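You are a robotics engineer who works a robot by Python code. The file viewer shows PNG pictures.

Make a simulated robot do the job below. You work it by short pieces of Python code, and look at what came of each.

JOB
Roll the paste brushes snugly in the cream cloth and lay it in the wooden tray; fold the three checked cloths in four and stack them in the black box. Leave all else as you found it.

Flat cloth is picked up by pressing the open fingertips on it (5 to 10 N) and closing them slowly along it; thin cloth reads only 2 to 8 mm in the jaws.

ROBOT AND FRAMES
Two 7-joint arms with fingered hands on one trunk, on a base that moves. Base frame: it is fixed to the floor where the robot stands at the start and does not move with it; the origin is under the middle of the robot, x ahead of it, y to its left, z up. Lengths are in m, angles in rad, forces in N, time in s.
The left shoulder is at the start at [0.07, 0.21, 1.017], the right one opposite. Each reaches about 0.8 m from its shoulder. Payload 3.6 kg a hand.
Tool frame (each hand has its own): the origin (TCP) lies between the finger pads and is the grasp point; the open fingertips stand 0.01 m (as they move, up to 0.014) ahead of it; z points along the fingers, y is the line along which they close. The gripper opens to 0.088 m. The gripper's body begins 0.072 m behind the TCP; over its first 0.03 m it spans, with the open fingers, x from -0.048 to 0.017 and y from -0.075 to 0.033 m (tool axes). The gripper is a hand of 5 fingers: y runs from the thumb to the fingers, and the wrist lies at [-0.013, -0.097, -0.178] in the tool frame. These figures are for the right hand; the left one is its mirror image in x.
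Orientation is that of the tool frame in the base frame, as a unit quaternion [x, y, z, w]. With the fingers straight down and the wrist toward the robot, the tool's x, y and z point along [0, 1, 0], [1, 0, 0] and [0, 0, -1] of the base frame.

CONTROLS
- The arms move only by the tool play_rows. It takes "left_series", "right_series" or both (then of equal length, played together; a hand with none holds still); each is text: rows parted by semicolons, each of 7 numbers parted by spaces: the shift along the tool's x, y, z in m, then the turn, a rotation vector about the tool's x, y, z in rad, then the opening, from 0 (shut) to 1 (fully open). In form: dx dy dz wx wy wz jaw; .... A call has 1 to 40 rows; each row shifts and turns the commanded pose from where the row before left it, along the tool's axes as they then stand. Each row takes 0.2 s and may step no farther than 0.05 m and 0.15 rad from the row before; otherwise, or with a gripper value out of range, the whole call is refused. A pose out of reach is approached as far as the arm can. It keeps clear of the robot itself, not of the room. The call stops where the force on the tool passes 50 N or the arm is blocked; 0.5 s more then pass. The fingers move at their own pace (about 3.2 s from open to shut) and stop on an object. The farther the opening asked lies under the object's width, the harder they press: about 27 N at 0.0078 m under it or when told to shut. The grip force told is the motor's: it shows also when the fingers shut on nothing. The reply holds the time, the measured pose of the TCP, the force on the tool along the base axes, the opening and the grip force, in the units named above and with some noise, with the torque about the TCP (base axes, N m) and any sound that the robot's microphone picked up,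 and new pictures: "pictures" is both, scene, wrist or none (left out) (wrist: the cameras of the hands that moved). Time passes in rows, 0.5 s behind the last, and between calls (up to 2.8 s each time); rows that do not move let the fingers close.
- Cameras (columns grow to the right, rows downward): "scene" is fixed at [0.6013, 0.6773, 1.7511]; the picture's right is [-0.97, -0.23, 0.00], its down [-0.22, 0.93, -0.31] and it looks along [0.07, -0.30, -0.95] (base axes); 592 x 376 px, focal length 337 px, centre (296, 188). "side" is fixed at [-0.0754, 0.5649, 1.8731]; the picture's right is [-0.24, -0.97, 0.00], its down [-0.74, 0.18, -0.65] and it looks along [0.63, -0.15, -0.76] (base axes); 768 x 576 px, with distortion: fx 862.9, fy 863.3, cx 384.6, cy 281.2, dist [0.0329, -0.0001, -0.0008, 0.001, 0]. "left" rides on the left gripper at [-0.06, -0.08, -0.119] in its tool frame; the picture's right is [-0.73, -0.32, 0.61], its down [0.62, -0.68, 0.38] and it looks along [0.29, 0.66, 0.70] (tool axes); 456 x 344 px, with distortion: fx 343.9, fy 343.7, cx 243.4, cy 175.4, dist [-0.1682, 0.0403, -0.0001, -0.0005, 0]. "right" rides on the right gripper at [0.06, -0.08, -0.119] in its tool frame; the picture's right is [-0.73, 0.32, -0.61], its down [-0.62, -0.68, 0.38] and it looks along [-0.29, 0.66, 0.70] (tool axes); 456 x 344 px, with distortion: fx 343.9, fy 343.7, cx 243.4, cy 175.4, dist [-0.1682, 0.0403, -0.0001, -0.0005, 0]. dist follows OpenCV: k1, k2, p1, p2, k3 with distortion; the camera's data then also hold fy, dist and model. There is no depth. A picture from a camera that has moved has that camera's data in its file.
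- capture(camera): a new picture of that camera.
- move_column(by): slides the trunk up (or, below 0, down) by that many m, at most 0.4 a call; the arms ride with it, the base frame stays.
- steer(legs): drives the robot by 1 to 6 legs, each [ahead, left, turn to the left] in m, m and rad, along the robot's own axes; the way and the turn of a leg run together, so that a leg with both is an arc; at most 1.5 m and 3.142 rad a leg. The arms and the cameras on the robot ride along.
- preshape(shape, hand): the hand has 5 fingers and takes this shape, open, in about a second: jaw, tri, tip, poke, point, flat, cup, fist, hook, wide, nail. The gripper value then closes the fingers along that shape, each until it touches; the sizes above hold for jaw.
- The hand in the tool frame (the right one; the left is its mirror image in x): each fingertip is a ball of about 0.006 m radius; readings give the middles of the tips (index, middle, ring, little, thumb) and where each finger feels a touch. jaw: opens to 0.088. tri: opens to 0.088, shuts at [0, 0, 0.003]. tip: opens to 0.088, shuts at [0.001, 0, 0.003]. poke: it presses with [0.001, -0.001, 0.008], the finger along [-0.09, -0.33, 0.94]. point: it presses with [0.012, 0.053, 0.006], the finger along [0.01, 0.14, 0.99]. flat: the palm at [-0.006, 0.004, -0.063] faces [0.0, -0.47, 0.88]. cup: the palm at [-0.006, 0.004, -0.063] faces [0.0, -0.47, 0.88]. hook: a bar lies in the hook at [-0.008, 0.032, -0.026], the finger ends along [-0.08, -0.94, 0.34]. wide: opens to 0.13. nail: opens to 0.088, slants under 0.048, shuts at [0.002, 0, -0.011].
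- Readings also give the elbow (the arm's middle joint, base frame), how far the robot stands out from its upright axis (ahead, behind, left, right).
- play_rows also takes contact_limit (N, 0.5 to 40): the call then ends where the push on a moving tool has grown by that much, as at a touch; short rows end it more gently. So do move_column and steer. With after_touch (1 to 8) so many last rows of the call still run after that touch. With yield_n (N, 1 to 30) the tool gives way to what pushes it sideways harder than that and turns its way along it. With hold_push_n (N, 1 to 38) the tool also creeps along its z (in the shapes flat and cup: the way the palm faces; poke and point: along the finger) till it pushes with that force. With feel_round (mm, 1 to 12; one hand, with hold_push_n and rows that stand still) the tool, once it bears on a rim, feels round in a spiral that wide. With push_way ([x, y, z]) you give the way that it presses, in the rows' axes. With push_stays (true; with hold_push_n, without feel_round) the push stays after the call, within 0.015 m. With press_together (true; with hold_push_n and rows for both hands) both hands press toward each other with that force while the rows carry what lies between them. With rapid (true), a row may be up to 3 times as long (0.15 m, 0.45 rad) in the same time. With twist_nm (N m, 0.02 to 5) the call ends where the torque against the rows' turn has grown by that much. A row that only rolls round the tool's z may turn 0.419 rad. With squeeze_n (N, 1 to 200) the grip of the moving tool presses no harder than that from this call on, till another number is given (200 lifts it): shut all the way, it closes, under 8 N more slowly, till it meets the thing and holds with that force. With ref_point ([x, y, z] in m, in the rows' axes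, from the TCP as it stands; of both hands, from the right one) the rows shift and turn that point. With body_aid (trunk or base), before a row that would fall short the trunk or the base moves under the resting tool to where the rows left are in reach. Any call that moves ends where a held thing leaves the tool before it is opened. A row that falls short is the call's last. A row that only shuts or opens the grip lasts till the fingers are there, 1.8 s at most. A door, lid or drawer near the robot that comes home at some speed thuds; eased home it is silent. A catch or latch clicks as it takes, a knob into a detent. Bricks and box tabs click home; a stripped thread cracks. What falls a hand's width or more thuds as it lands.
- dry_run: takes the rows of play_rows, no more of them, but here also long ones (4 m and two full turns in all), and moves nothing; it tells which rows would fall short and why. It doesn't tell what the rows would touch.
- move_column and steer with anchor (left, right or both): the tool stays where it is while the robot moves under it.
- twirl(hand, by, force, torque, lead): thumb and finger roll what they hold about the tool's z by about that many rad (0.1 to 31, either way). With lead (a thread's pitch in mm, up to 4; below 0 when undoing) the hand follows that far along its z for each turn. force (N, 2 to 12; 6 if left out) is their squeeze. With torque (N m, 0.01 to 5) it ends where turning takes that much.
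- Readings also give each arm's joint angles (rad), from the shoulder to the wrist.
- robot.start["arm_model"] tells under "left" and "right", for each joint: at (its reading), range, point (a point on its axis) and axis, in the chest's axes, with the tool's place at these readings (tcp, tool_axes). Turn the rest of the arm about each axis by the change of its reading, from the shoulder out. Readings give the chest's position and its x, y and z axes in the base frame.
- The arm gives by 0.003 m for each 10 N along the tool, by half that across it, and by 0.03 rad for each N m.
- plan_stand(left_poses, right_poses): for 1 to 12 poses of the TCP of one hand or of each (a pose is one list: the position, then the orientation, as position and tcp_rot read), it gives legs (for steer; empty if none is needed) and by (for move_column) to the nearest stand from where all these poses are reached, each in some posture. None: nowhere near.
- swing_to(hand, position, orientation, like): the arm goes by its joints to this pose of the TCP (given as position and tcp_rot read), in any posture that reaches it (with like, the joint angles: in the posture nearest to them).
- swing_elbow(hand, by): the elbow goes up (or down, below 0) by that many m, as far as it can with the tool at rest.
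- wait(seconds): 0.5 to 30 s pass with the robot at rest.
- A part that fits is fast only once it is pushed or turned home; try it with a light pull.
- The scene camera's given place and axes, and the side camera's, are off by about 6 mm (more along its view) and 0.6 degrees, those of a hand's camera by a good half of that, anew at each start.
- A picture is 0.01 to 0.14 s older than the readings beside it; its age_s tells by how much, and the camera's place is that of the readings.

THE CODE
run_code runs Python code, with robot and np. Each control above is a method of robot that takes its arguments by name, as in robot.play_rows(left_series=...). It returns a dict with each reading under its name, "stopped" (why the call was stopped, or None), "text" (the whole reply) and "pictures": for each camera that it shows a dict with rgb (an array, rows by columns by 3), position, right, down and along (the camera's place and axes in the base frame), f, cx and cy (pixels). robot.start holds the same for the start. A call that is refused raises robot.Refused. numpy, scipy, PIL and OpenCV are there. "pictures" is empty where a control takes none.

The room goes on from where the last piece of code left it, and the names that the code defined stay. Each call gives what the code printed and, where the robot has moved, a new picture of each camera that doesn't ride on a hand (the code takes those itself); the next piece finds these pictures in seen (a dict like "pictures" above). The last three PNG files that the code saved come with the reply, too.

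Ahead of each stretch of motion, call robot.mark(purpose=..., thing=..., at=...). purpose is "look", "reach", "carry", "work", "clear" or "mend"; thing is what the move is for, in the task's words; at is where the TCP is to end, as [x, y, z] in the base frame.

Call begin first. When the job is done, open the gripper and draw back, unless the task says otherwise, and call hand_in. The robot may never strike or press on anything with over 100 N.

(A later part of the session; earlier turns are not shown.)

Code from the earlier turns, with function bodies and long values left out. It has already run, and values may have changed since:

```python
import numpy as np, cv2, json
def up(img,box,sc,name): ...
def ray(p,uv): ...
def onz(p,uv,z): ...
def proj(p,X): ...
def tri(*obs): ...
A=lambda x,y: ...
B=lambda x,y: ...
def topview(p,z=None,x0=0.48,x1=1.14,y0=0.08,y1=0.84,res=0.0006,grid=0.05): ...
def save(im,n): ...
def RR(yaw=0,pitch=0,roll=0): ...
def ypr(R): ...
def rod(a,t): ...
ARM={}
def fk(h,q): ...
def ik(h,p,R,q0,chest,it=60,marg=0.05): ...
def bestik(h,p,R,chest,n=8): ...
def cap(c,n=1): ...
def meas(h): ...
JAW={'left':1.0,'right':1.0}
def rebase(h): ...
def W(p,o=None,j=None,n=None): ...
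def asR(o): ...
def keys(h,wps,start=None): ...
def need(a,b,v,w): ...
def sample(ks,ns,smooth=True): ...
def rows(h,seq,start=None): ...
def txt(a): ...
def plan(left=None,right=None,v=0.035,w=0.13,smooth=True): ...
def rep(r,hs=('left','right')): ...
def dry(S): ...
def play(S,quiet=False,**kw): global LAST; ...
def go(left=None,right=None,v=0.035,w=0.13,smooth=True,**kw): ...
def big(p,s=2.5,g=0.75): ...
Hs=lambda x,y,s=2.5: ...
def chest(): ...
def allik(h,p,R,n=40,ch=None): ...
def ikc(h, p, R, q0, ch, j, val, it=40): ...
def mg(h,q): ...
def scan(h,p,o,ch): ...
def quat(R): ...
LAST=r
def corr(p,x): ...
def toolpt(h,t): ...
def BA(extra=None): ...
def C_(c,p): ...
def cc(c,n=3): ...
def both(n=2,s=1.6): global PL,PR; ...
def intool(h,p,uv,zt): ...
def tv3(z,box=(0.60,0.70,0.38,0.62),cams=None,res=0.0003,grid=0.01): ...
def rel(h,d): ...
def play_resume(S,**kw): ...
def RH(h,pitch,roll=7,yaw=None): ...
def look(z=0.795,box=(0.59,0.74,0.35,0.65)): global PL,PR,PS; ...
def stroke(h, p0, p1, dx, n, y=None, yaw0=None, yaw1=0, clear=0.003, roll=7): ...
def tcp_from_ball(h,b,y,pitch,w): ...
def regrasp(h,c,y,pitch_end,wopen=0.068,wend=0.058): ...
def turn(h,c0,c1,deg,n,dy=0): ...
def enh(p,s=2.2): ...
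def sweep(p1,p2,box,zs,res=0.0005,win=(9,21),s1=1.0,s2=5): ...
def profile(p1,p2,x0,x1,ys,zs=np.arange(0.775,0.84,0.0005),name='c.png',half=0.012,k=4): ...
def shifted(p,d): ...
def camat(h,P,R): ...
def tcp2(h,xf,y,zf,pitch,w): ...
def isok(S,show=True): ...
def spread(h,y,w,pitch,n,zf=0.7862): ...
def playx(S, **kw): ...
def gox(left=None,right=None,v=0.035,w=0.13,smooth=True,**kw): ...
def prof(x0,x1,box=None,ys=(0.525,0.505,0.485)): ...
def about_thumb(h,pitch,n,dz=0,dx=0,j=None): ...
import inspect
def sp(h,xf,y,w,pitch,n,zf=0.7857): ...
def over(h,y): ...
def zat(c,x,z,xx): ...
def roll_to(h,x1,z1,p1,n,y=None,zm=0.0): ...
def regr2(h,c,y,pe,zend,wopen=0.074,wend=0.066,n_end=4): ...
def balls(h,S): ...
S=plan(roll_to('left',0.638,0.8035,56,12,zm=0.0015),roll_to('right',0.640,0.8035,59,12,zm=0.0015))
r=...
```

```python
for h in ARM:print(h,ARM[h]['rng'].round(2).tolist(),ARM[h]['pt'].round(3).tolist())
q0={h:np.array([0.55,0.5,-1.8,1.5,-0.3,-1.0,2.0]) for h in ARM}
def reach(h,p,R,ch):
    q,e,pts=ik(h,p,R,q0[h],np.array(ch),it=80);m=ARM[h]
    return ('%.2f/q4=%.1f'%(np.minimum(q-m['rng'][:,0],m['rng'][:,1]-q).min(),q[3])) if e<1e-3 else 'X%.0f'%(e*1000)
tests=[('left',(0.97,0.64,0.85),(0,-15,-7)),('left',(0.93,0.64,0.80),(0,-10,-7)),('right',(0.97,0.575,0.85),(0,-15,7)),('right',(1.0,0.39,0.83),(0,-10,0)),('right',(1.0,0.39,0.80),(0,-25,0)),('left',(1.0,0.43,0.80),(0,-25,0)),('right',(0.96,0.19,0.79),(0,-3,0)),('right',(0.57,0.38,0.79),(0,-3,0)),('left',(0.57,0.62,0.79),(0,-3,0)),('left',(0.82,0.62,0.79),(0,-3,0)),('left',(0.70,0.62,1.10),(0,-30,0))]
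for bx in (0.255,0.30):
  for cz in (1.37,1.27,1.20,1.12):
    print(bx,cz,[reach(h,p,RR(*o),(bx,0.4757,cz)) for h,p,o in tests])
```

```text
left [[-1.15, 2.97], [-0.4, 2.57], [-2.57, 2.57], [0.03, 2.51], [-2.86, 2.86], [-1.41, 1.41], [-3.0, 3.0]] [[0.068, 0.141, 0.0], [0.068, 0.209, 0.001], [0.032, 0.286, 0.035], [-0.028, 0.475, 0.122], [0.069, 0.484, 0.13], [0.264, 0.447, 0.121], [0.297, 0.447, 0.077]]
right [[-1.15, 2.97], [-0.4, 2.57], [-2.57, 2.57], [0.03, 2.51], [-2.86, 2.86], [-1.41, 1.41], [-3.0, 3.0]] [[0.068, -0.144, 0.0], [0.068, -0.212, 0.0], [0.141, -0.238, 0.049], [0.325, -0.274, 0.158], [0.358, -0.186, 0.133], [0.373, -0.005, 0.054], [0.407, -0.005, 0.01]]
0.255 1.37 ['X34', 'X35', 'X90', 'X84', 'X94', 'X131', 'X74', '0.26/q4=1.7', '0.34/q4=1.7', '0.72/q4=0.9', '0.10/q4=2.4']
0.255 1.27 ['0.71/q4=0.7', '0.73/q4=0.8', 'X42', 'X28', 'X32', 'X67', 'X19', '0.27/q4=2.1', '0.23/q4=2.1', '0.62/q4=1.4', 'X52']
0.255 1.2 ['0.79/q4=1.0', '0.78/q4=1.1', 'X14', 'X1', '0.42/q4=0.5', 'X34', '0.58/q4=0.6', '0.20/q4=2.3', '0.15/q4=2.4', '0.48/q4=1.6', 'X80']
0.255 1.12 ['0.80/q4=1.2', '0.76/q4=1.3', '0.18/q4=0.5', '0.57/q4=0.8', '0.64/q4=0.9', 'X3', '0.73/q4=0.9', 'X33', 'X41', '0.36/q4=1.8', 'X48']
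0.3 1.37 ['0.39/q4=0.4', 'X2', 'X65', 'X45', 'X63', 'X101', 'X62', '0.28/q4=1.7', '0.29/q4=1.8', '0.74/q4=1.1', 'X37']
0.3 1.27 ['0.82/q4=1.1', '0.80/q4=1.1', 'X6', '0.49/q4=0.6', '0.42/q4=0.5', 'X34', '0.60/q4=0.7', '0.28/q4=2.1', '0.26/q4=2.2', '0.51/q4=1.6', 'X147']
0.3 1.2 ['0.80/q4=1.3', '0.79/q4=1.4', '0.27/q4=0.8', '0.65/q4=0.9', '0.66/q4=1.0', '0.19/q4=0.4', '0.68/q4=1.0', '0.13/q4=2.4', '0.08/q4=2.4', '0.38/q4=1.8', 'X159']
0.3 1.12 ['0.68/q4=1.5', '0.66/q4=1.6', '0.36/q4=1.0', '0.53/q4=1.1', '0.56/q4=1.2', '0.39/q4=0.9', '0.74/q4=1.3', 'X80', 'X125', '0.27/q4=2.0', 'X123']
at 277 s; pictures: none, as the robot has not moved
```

```python
robot.mark(purpose='reach',thing='cream cloth roll',at=[0.648,0.512,0.80])
def outof(h,c,y):
    P,R=meas(h);b=(P+R@np.array(LAST[h+'_fingertips'])[1])[[0,2]];w0=LAST[h+'_width'];p0=ypr(R)[1]
    JAW[h]=(w0+0.002)/0.088;w1=w0+0.024;w2=w1+0.024
    p1,Q1=tcp_from_ball(h,[b[0]+0.012,0.7915],P[1],p0-3,w1)
    p2,Q2=tcp_from_ball(h,[c+0.040,0.7925],P[1],p0-14,w2)
    p3,Q3=tcp_from_ball(h,[c+0.049,0.800],y,p0-36,0.080)
    return [W(p1,Q1,w1/0.088,4),W(p2,Q2,w2/0.088,4),W(p3,Q3,0.080/0.088,4)]
L=outof('left',0.648,0.565)+[W((0.649,0.545,0.815),RH('left',5,7,0),0.084/0.088,3),W((0.648,0.518,0.808),RH('left',-3,3,0),0.084/0.088,3),W((0.648,0.512,0.7975),RH('left',-5,0,0),0.082/0.088,3)]
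Rr=outof('right',0.650,0.441)+[W((0.655,0.425,0.850),RH('right',5,7,0),0.082/0.088,3),W((0.670,0.36,0.91),RH('right',-5,4,0),0.075/0.088,3),W((0.680,0.31,0.95),RH('right',-10,0,0),0.06/0.088,3)]
S=plan(L,Rr)
if isok(S):
    r=playx(S)
    look(0.80,(0.55,0.74,0.35,0.68))
```

```text
t 283.3 stopped None {'chest position': [0.2539, 0.4744, 1.372]}
  left [0.6485 0.5114 0.798 ] ypr [-0.1 -5.   0. ] err mm [ 0.5 -0.6  0.5] F [0.2, 0.1, 0.3] w 0.0794 g 0.0 q [ 0.78  0.31 -2.01  1.46 -0.09 -1.16  2.04] el [0.526, 0.753, 1.151] {"left joints allow a turn about the tool's z of": [6.109, -1.396]}
  right [0.6795 0.3102 0.9498] ypr [ 0.2 -9.9  0.1] err mm [-0.5  0.2 -0.2] F [0.6, -0.1, -0.2] w 0.0611 g 0.0 q [ 0.8   0.91 -1.67  2.09 -0.1  -1.18  1.66] el [0.469, 0.04, 1.223] {"right joints allow a turn about the tool's z of": [0.175, -1.396]}
at 284 s; pictures: scene, side, a.png, b.png
```

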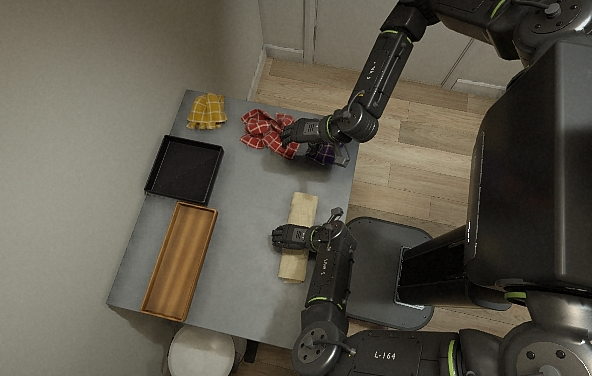

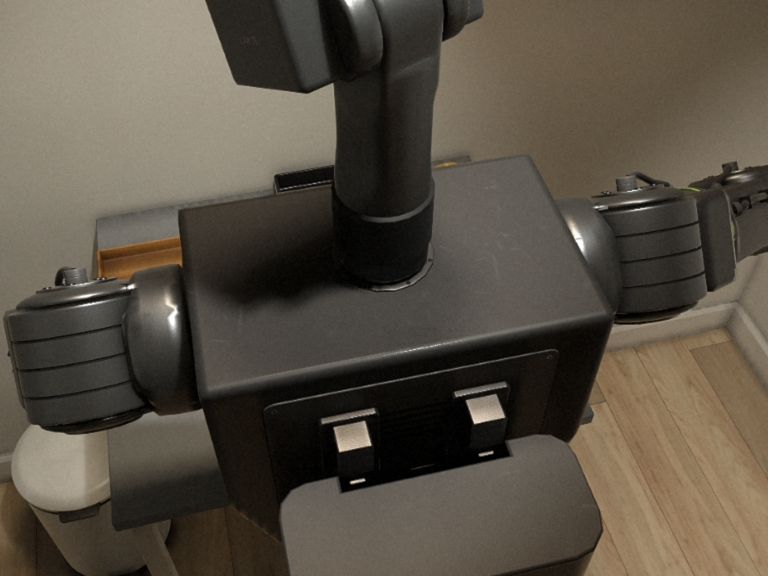

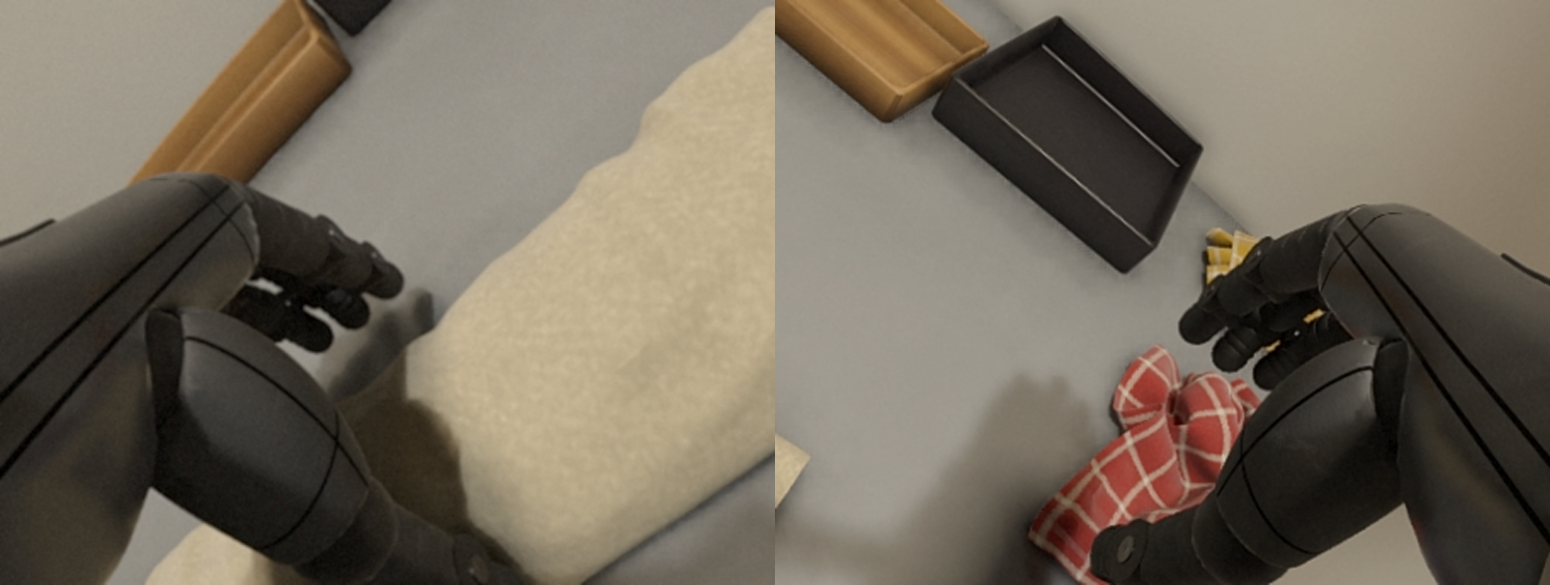

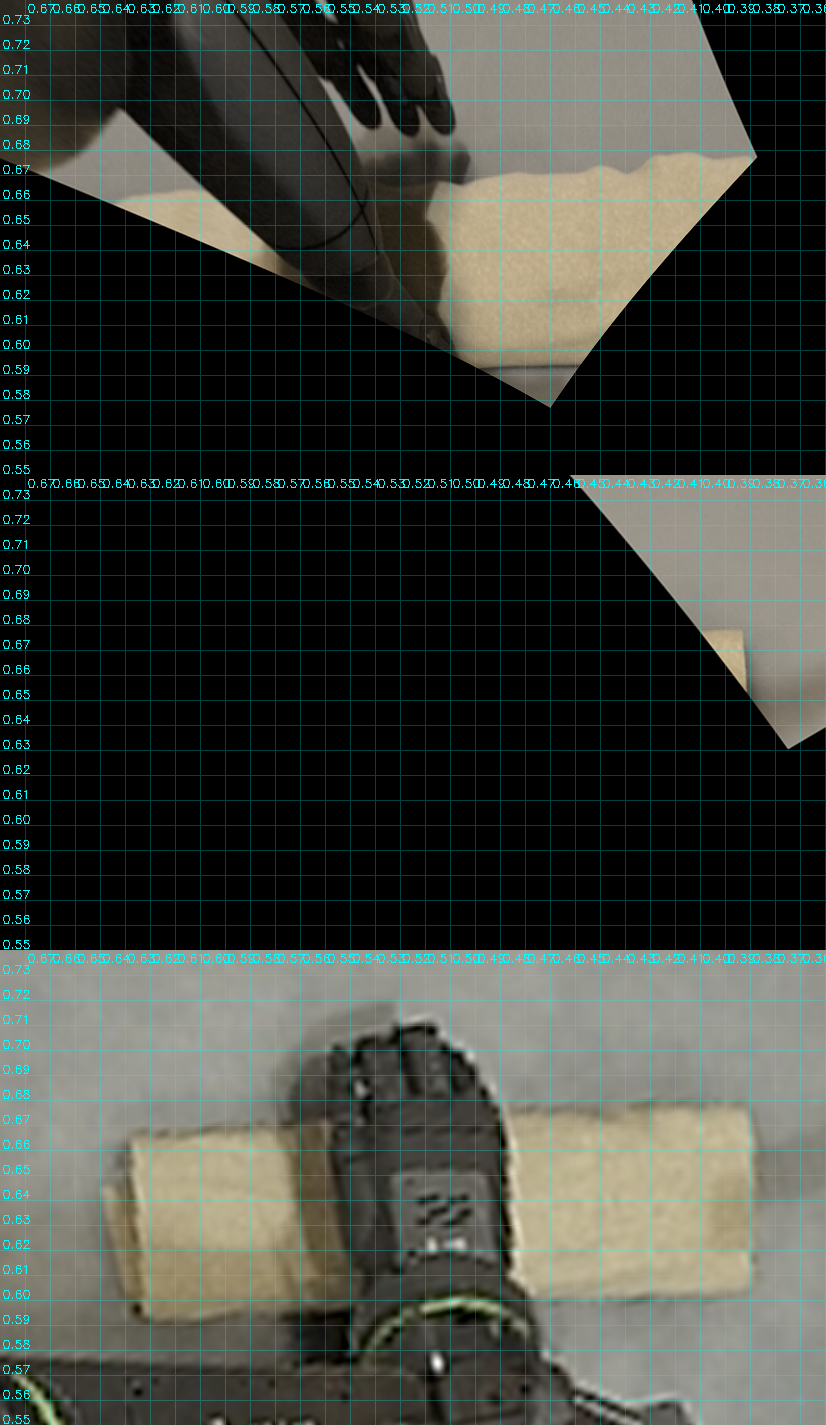

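```python
robot.mark(purpose='mend',thing='cream cloth roll',at=[0.634,0.567,0.794])
L=[W((0.645,0.514,0.806),RH('left',-5,1,0),1.0,2),W((0.634,0.545,0.812),RH('left',-3,5,0),1.0,3),W((0.631,0.567,0.806),RH('left',-2,7,0),1.0,3),W((0.631,0.567,0.7935),RH('left',-2,7,0),1.0,3)]
Rr=[W((0.672,0.335,0.92),RH('right',-8,2,0),0.8,2),W((0.650,0.40,0.86),RH('right',-4,6,0),0.95,3),W((0.638,0.441,0.815),RH('right',-2,7,0),1.0,3),W((0.638,0.443,0.7935),RH('right',-2,7,0),1.0,3)]
S=plan(L,Rr)
if isok(S):
    r=playx(S)
    look(0.795,(0.55,0.74,0.35,0.68))
```

```text
t 287.3 stopped None {'chest position': [0.2537, 0.4756, 1.3715]}
  left [0.6311 0.5671 0.7934] ypr [ 0.1 -2.2 -6.9] err mm [ 0.1  0.1 -0.1] F [0.2, -0.1, -0.2] w 0.0859 g 0.0 q [ 0.78  0.52 -2.03  1.58 -0.2  -0.99  2.15] el [0.511, 0.814, 1.165] {"left joints allow a turn about the tool's z of": [5.76, -1.396]}
  right [0.638  0.4429 0.794 ] ypr [-0.1 -2.4  6.9] err mm [ 0.  -0.1  0.5] F [0.6, 0.7, 0.4] w 0.0823 g 0.0 q [ 0.58  0.41 -1.71  1.48 -0.22 -1.01  1.87] el [0.476, 0.169, 1.124] {"right joints allow a turn about the tool's z of": [0.698, -5.934]}
at 287 s; pictures: scene, side, a.png, b.png
```

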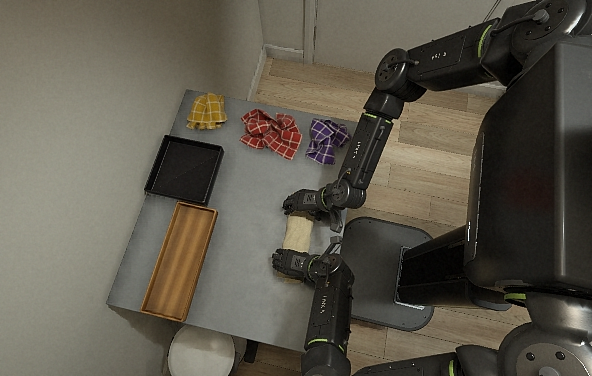

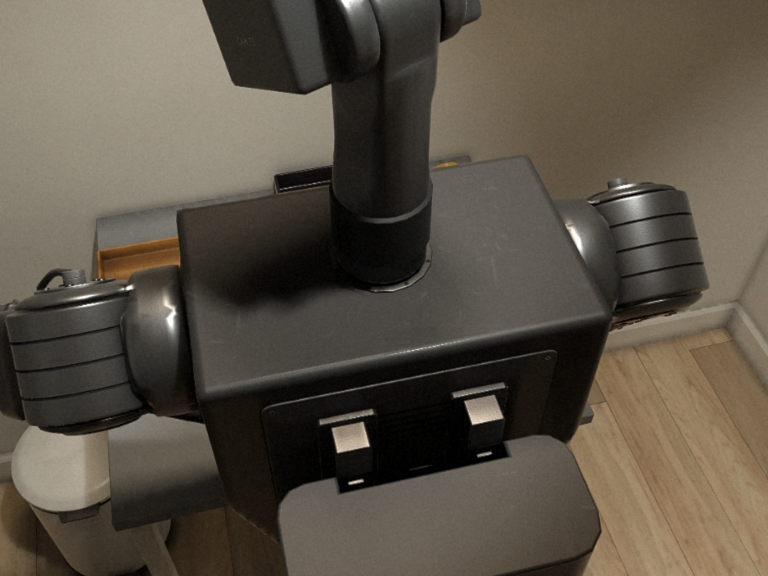

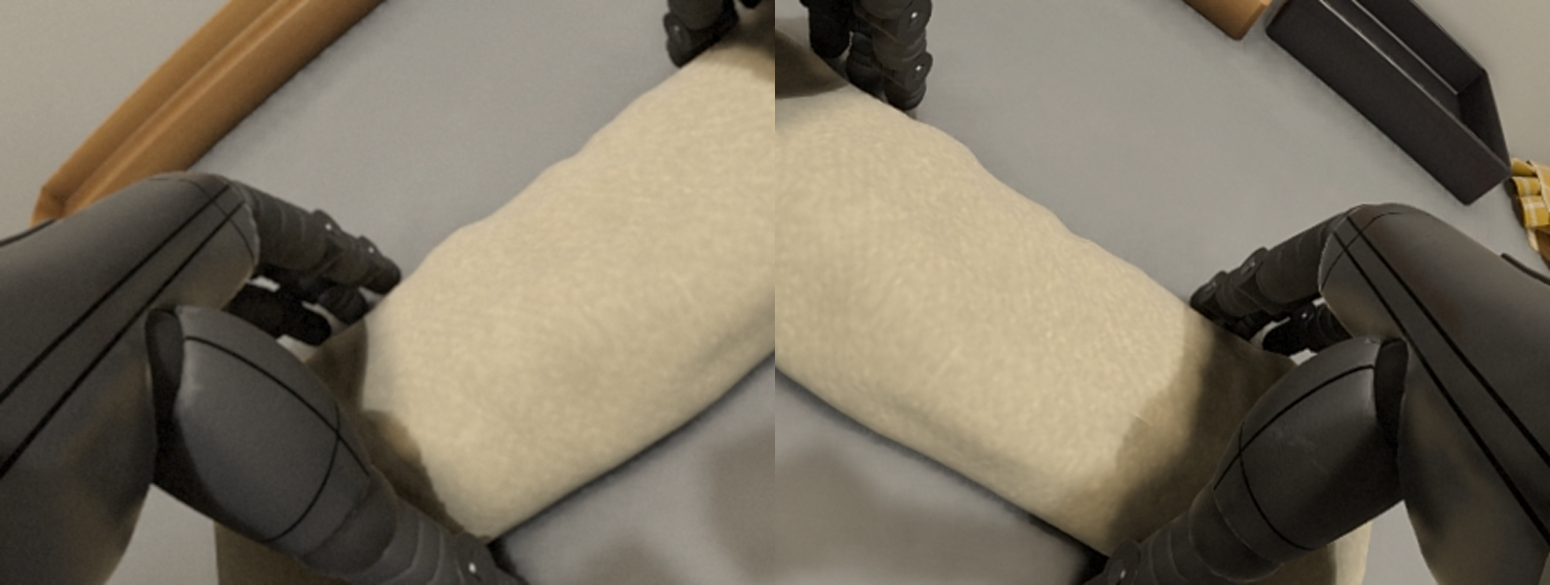

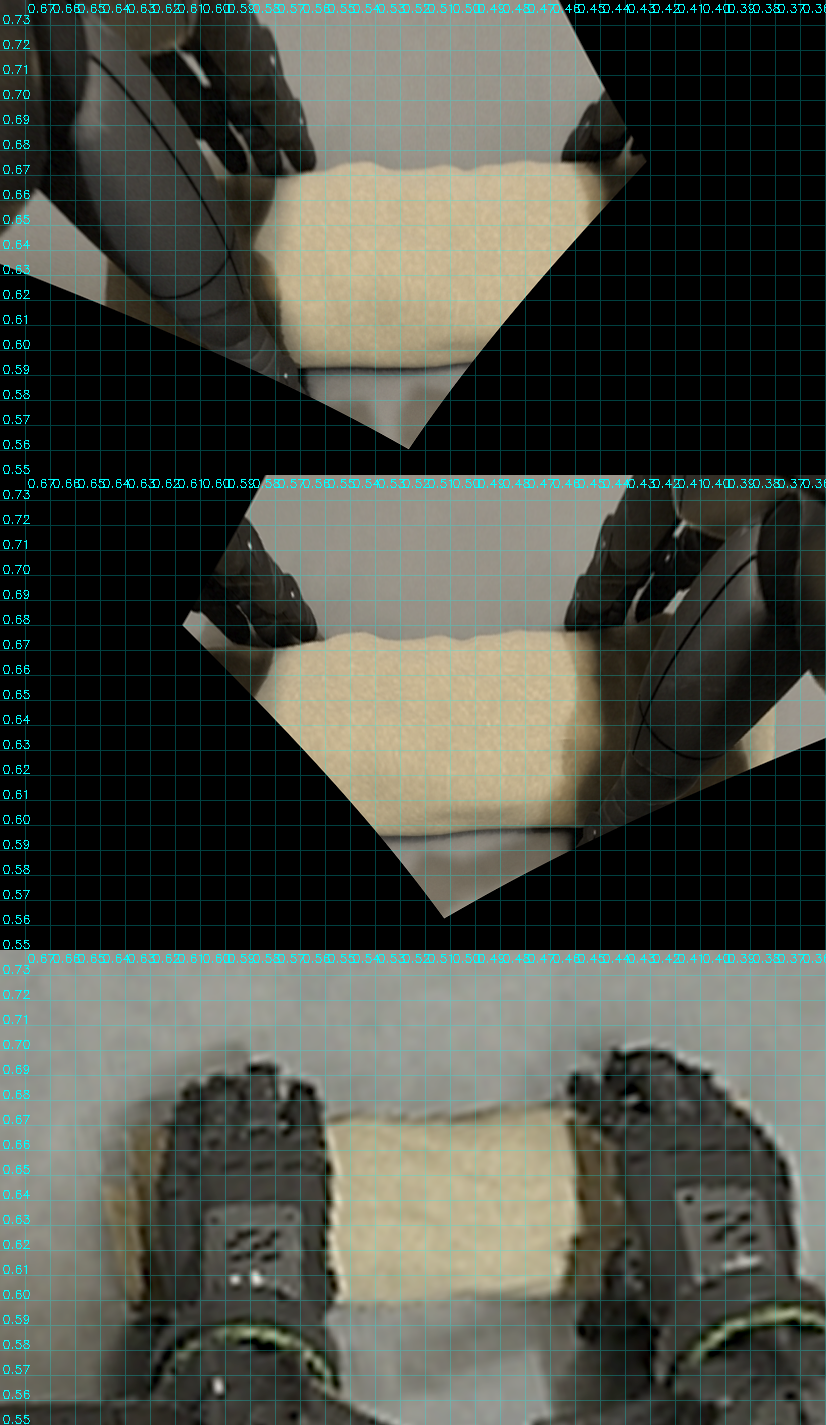

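```python
S=plan([W((0.632,0.567,0.7925),RH('left',-1,7,0),0.2,6),W(None,None,0.2,6)],[W((0.637,0.443,0.7925),RH('right',-1,7,0),0.2,6),W(None,None,0.2,6)],smooth=False)
S={h:[(p,R,0.2) for p,R,j in s] for h,s in S.items()}
r=playx(S,squeeze_n=10)
look(0.80,(0.55,0.74,0.35,0.68))
```

```text
t 289.7 stopped None {'chest position': [0.2535, 0.4756, 1.3715]}
  left [0.6319 0.5672 0.7924] ypr [ 0.1 -1.3 -7.1] err mm [-0.1  0.2 -0.1] F [0.2, 0.0, 0.5] w 0.0397 g 10.0 q [ 0.79  0.52 -2.03  1.57 -0.18 -0.97  2.14] el [0.512, 0.814, 1.166] {'left_mean force': [0.53, -0.13, -0.03], 'left_touch': [[-0.005, 0.0153, 0.0043], [0.0095, 0.015, 0.0043], [0.0229, 0.0136, -0.0002], None, [-0.0012, -0.0311, 0.0003]], "left joints allow a turn about the tool's z of": [5.76, -1.396]}
  right [0.6366 0.4431 0.793 ] ypr [ 0.2 -1.1  7. ] err mm [-0.4  0.1  0.5] F [0.6, 0.3, 0.7] w 0.0409 g 10.1 q [ 0.58  0.41 -1.71  1.48 -0.19 -1.    1.85] el [0.477, 0.169, 1.124] {'right_mean force': [0.37, 0.45, 0.8], 'right_touch': [[0.004, 0.0194, 0.0039], [-0.0099, 0.0203, 0.0041], [-0.0237, 0.0213, 0.0014], None, [0.0004, -0.0252, 0.0019]], "right joints allow a turn about the tool's z of": [0.698, -5.934]}
at 291 s; pictures: scene, side, a.png, b.png
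```

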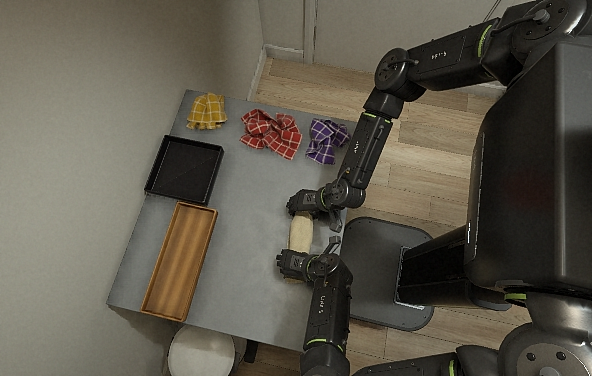

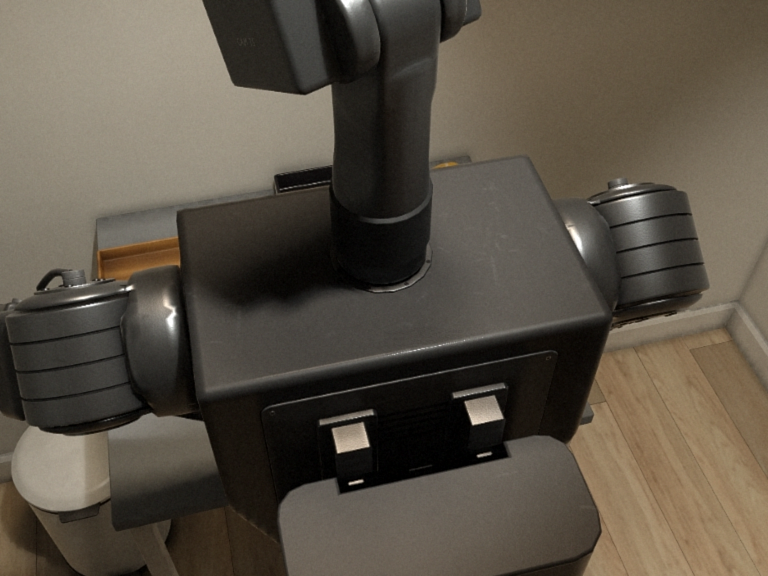

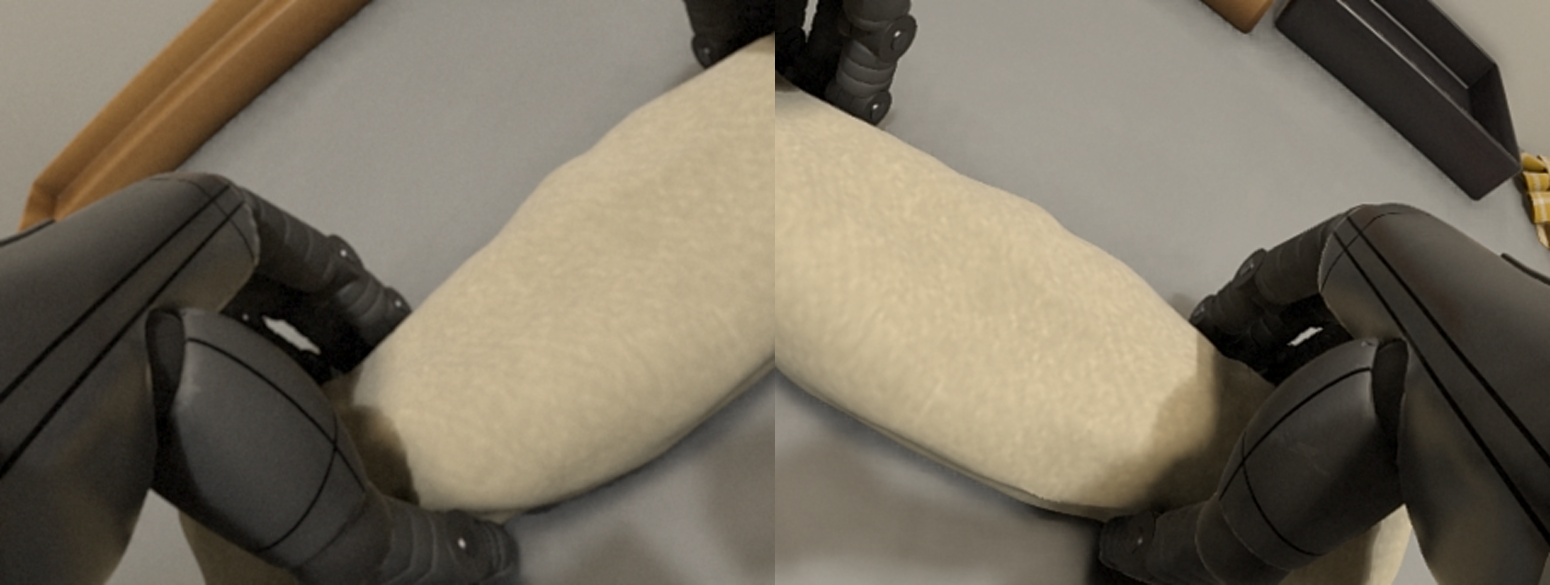

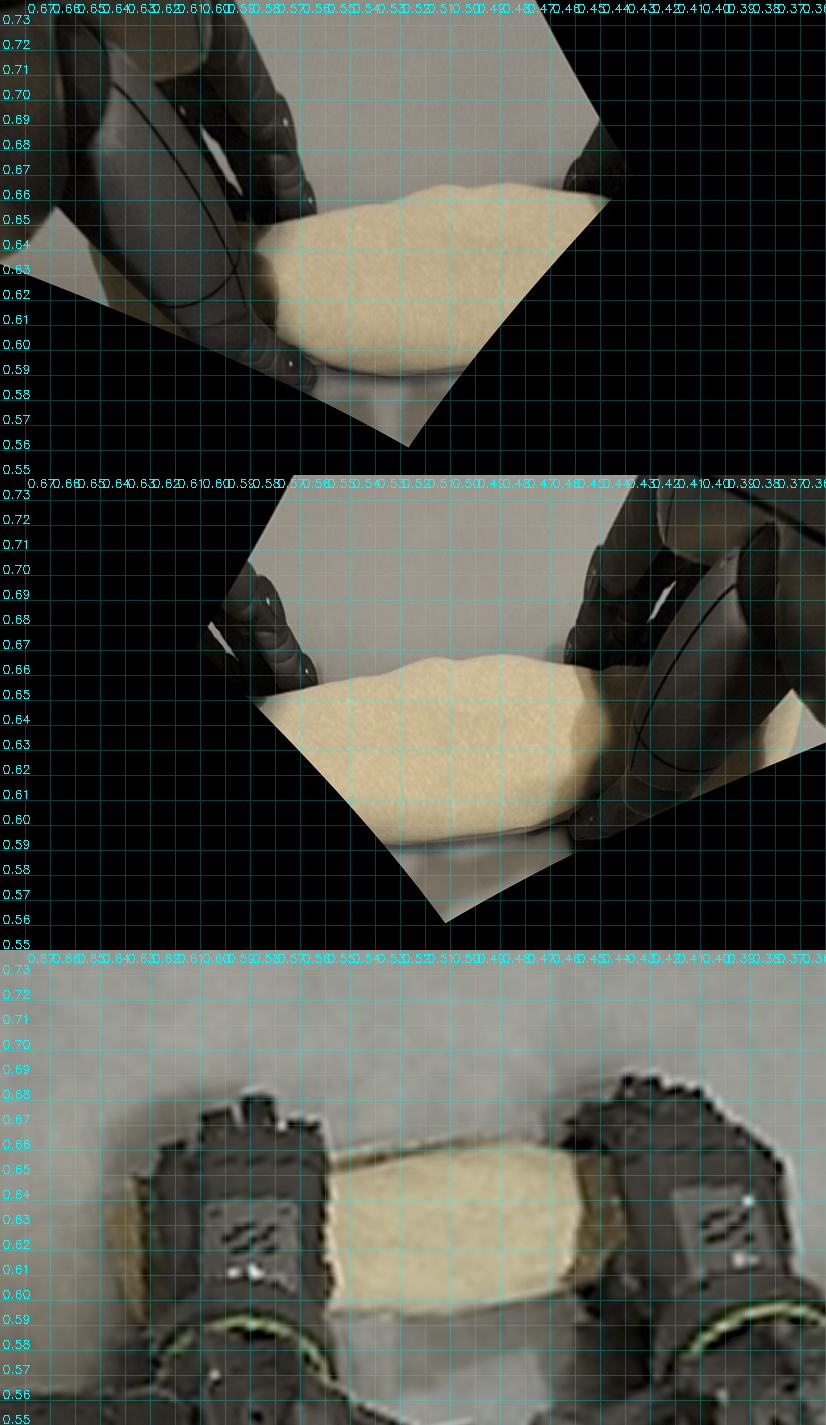

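```python
for h in ('left','right'):JAW[h]=0.2
S=plan(about_thumb('left',-33,7,dz=0.0015,dx=0.026),about_thumb('right',-33,7,dz=0.0015,dx=0.016))
if isok(S):
    r=play(S)
    look(0.80,(0.55,0.74,0.35,0.68))
```

```text
t 296.6 stopped None {'chest position': [0.2531, 0.4756, 1.3718]}
  left [0.6504 0.5668 0.8127] ypr [ -0.4 -33.   -7.1] err mm [-0.1 -0.2 -0.3] F [2.5, 2.0, -1.9] w 0.0386 g 9.9 q [ 0.5   0.49 -1.87  1.4  -0.93 -1.24  2.35] el [0.452, 0.803, 1.119] {'left_touch': [[-0.005, 0.0141, 0.004], [0.0101, 0.0144, 0.0045], [0.0231, 0.0133, 0.0019], None, [0.0001, -0.0322, 0.0025]], "left joints allow a turn about the tool's z of": [2.269, -2.094]}
  right [0.6459 0.4433 0.8114] ypr [  0.1 -33.2   7.2] err mm [-0.3  0.3  0.9] F [1.5, -2.7, 0.4] w 0.0389 g 9.7 q [ 0.42  0.34 -1.76  1.31 -0.95 -1.23  2.24] el [0.437, 0.189, 1.097] {'right_touch': [[0.0037, 0.0203, 0.0039], [-0.0091, 0.0198, 0.0039], [-0.0224, 0.0201, 0.0012], None, [-0.0006, -0.0259, 0.0025]], "right joints allow a turn about the tool's z of": [1.571, -2.269]}
at 297 s; pictures: scene, side, a.png, b.png
```

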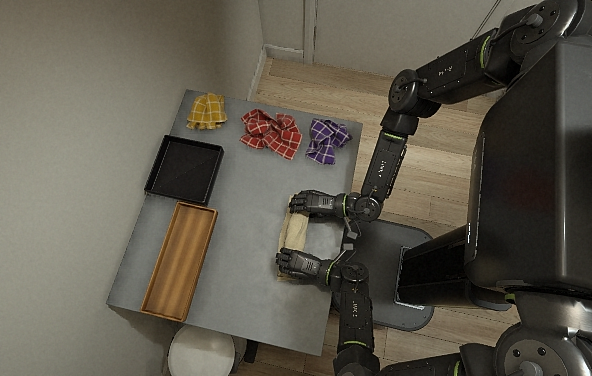

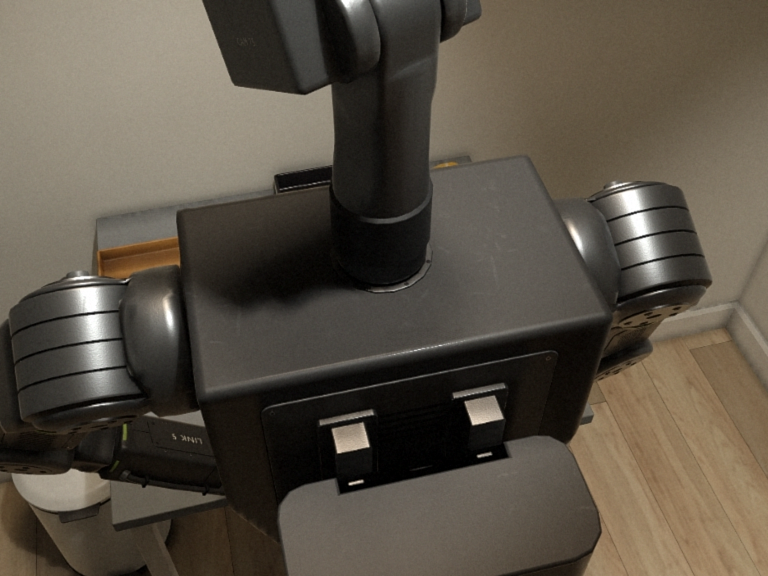

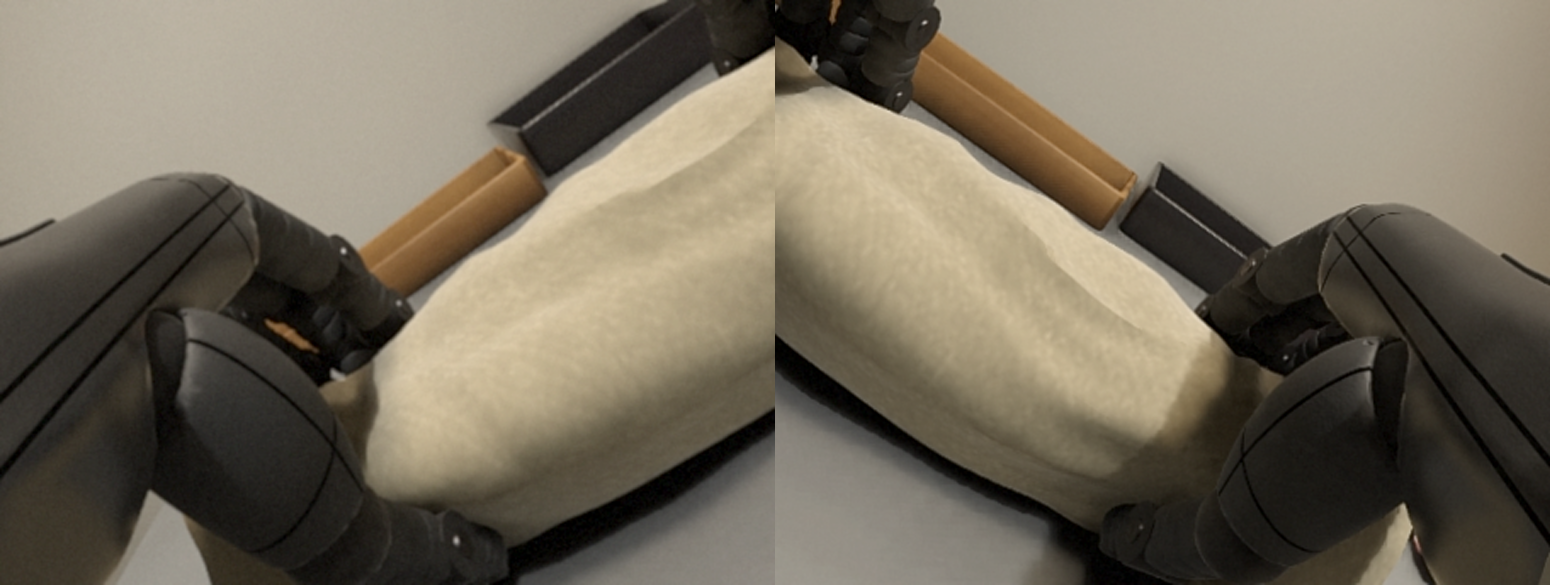

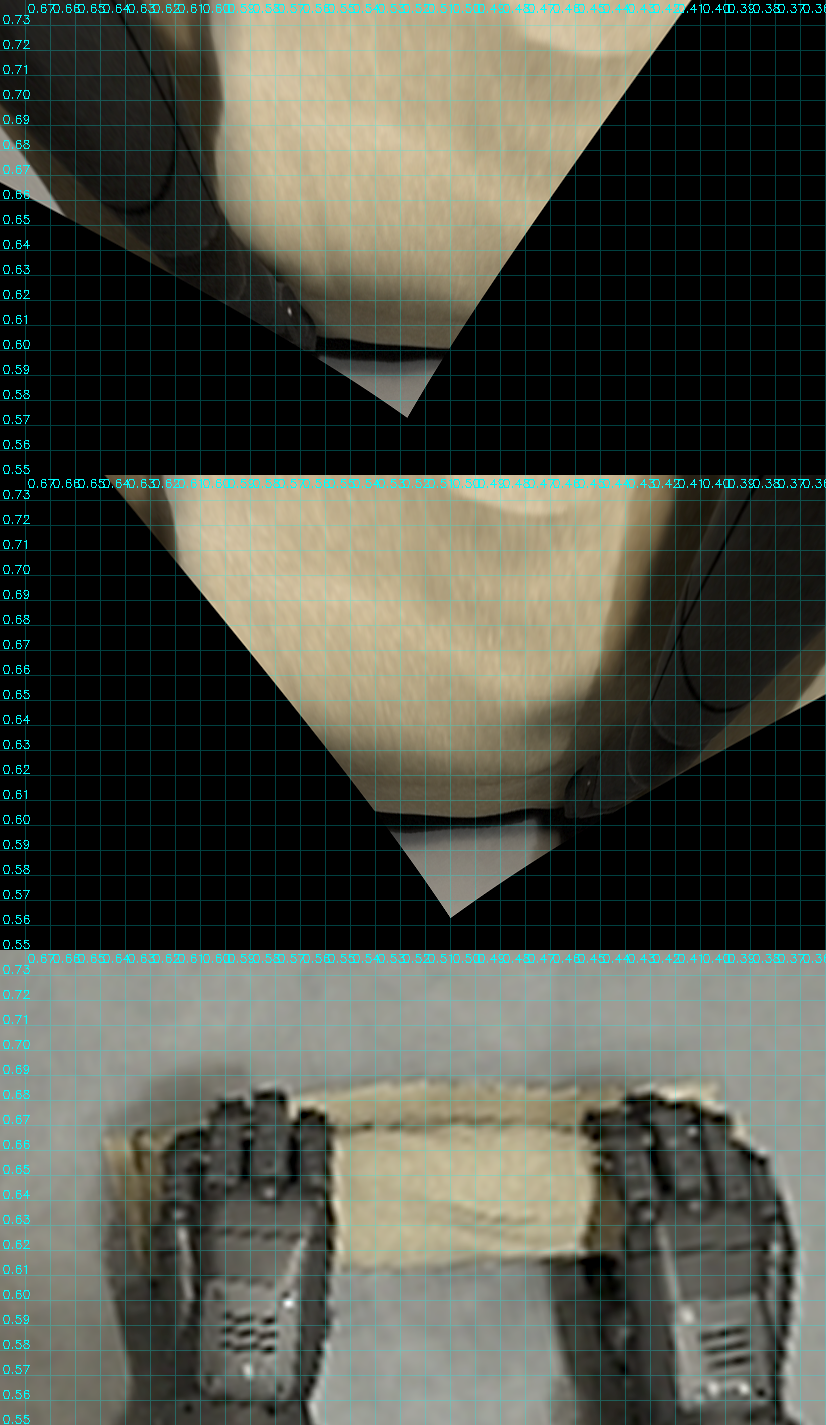

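```python
def thumbpose(h,tb,y,pitch,w):
    Q=RH(h,pitch,7,0);t=np.array([0,-w/2-0.0065,0.003]);p=np.array([tb[0],0,tb[1]])-Q@t;p[1]=y;return p,Q
def TW(h,tb,y,pitch,w,n,j=None):
    p,Q=thumbpose(h,tb,y,pitch,w);return W(p,Q,w/0.088 if j is None else j,n)
P,R=meas('right');print(P+R@np.array(LAST['right_fingertips'][4]))
JAW['right']=0.043/0.088
wp=[TW('right',(0.614,0.7915),0.443,-31,0.056,3),TW('right',(0.613,0.7915),0.443,-14,0.064,3),TW('right',(0.614,0.7915),0.443,-1,0.056,3),TW('right',(0.617,0.7915),0.443,-1,0.026,6),TW('right',(0.620,0.7915),0.443,-1,0.020,3,0.12)]
S=plan(right=wp)
balls('right',S)
if isok(S):
    r=playx(S,squeeze_n=8)
    look(0.80,(0.55,0.74,0.35,0.68));rep(r,['left'])
```

```text
[0.6222 0.4433 0.7918]
[0.671 0.825] [0.62  0.793] -32
[0.671 0.826] [0.616 0.792] -32
[0.673 0.827] [0.614 0.792] -31
[0.678 0.823] [0.613 0.792] -25
[0.684 0.817] [0.614 0.792] -20
[0.688 0.81 ] [0.613 0.792] -14
[0.687 0.804] [0.613 0.791] -10
[0.685 0.797] [0.614 0.79 ] -5
[0.683 0.793] [0.614 0.792] -1
[0.679 0.793] [0.615 0.791] -1
[0.674 0.792] [0.615 0.791] -1
[0.669 0.792] [0.615 0.791] -1
[0.664 0.792] [0.615 0.791] -1
[0.659 0.792] [0.615 0.791] -1
[0.656 0.792] [0.617 0.792] -1
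[0.653 0.792] [0.62  0.792] -1
[0.651 0.792] [0.622 0.792] -1
[0.648 0.792] [0.625 0.792] -1
t 301.8 stopped None {'chest position': [0.2519, 0.4752, 1.3715]}
  right [0.636  0.443  0.7948] ypr [-0.  -1.4  7.1] err mm [-0.4  0.   0. ] F [1.8, 0.5, -0.2] w 0.0185 g 8.0 q [ 0.53  0.41 -1.64  1.49 -0.21 -0.99  1.8 ] el [0.4671, 0.167, 1.119] {'right_mean force': [1.59, 0.12, -0.16], 'right_touch': [[0.0052, 0.0104, -0.0005], None, None, None, None], "right joints allow a turn about the tool's z of": [0.698, -5.934]}
t 301.8 stopped None {'chest position': [0.2519, 0.4752, 1.3715]}
  left [0.6496 0.5659 0.8167] ypr [ -0.2 -33.1  -7.3] err mm [-0.9 -1.1  3.7] F [1.8, -0.4, 8.6] w 0.0218 g 9.9 q [ 0.51  0.49 -1.87  1.42 -0.93 -1.24  2.34] el [0.453, 0.805, 1.12] {'left_mean force': [2.3, -0.05, 8.38], 'left_touch': [[-0.005, 0.0098, 0.0045], [0.0095, 0.0111, 0.0039], [0.0231, 0.0104, 0.0014], None, None]}
at 302 s; pictures: scene, side, a.png, b.png
```

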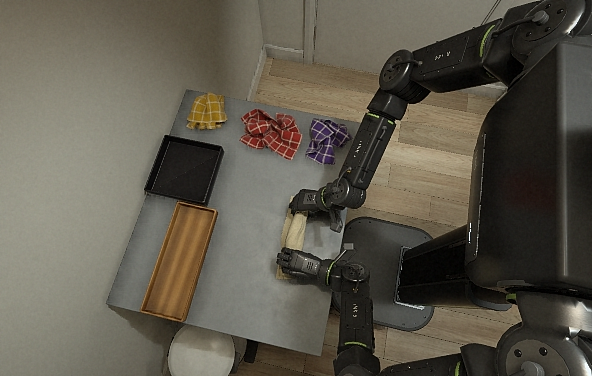

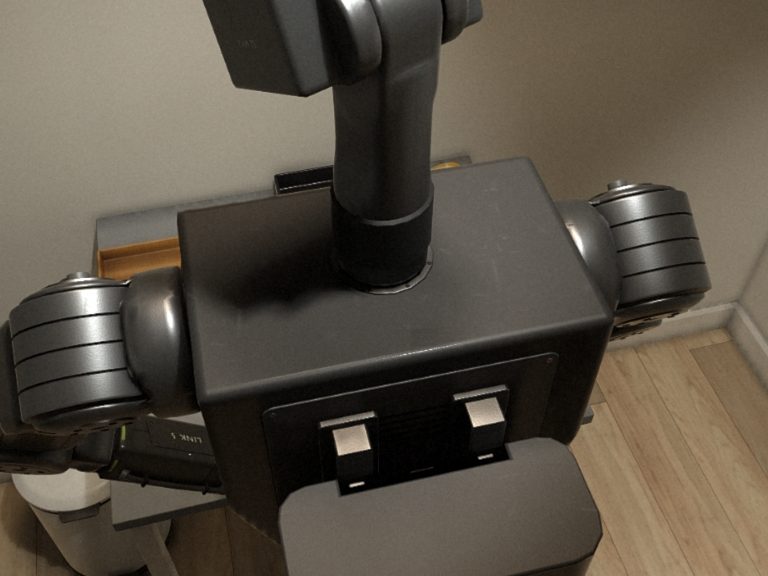

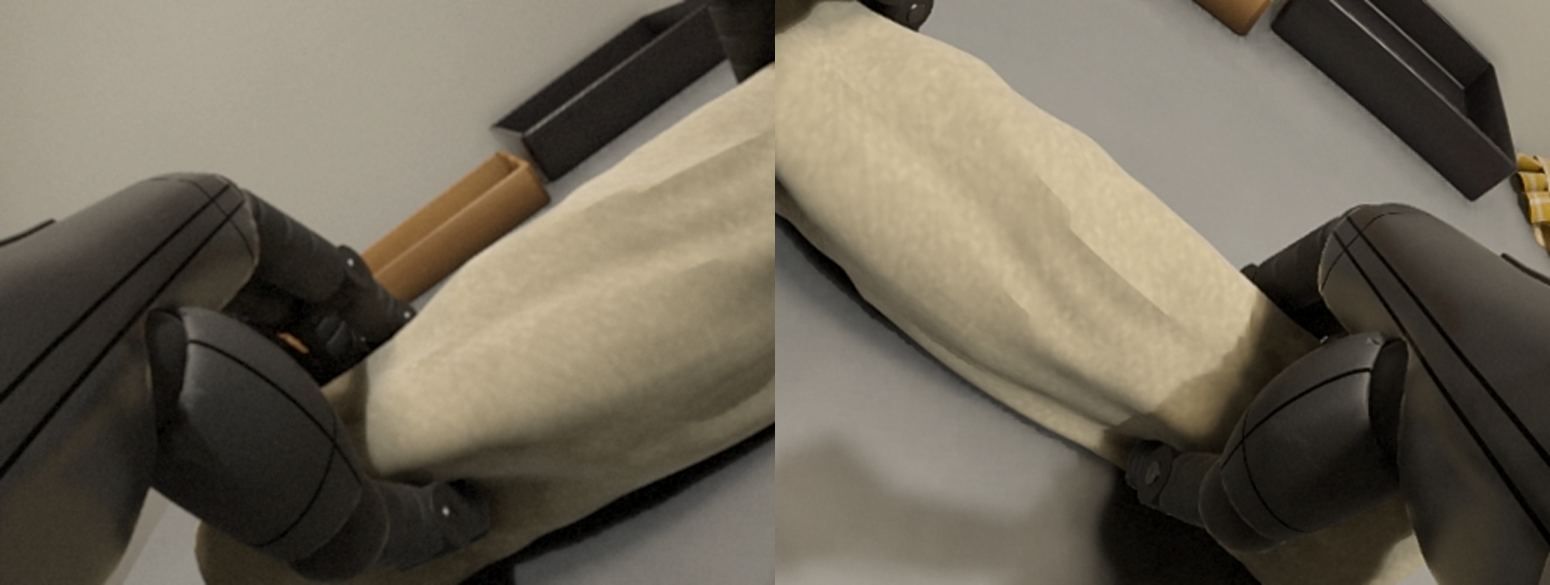

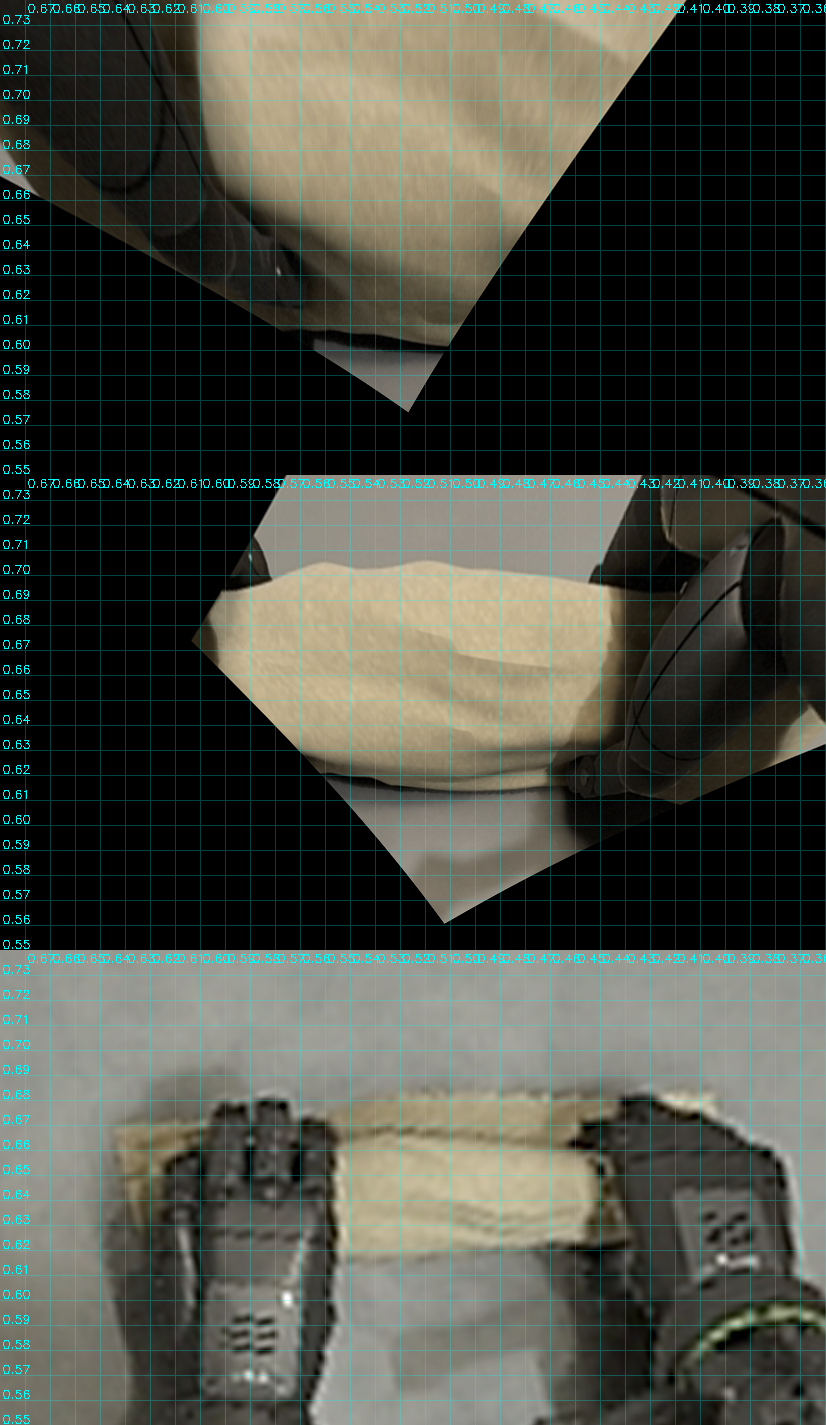

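```python
P,R=meas('left');print(P+R@np.array(LAST['left_fingertips'][4]),P+R@np.array(LAST['left_fingertips'][1]))
rebase('left');JAW['left']=0.026/0.088
wp=[TW('left',(0.622,0.803),0.567,-28,0.042,3),TW('left',(0.611,0.796),0.567,-12,0.056,3),TW('left',(0.611,0.7910),0.567,-1,0.056,2),TW('left',(0.617,0.7910),0.567,-1,0.030,6)]
S=plan(left=wp)
balls('left',S)
if isok(S):
    r=playx(S,squeeze_n=8)
    look(0.80,(0.55,0.74,0.35,0.68));rep(r,['right'])
```

```text
[0.6288 0.567  0.8006] [0.6641 0.5745 0.8197]
[0.668 0.827] [0.63  0.804] -31
[0.669 0.828] [0.626 0.804] -30
[0.671 0.829] [0.622 0.803] -28
[0.673 0.825] [0.618 0.802] -23
[0.676 0.818] [0.614 0.799] -17
[0.678 0.81 ] [0.611 0.796] -12
[0.679 0.8  ] [0.611 0.792] -7
[0.68  0.792] [0.611 0.791] -1
[0.678 0.792] [0.613 0.791] -1
[0.675 0.792] [0.615 0.791] -1
[0.672 0.792] [0.616 0.791] -1
[0.668 0.792] [0.617 0.791] -1
[0.664 0.792] [0.617 0.791] -1
[0.66  0.792] [0.617 0.791] -1
t 306.4 stopped None {'chest position': [0.2533, 0.4755, 1.3713]}
  left [0.6395 0.568  0.7908] ypr [ 0.2 -0.9 -6.9] err mm [ 1.1  1.  -3.6] F [0.2, -0.3, 0.5] w 0.0267 g 2.2 q [ 0.64  0.56 -1.78  1.55 -0.2  -0.92  1.94] el [0.481, 0.823, 1.147] {"left joints allow a turn about the tool's z of": [5.934, -0.698]}
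t 306.4 stopped None {'chest position': [0.2533, 0.4755, 1.3713]}
  right [0.6361 0.4431 0.7953] ypr [ 0.1 -1.3  7.1] err mm [-0.3  0.1  0.5] F [0.7, -0.2, -0.1] w 0.0145 g 8.1 q [ 0.54  0.42 -1.64  1.5  -0.21 -0.99  1.8 ] el [0.467, 0.166, 1.119] {}
at 307 s; pictures: scene, side, a.png, b.png
```

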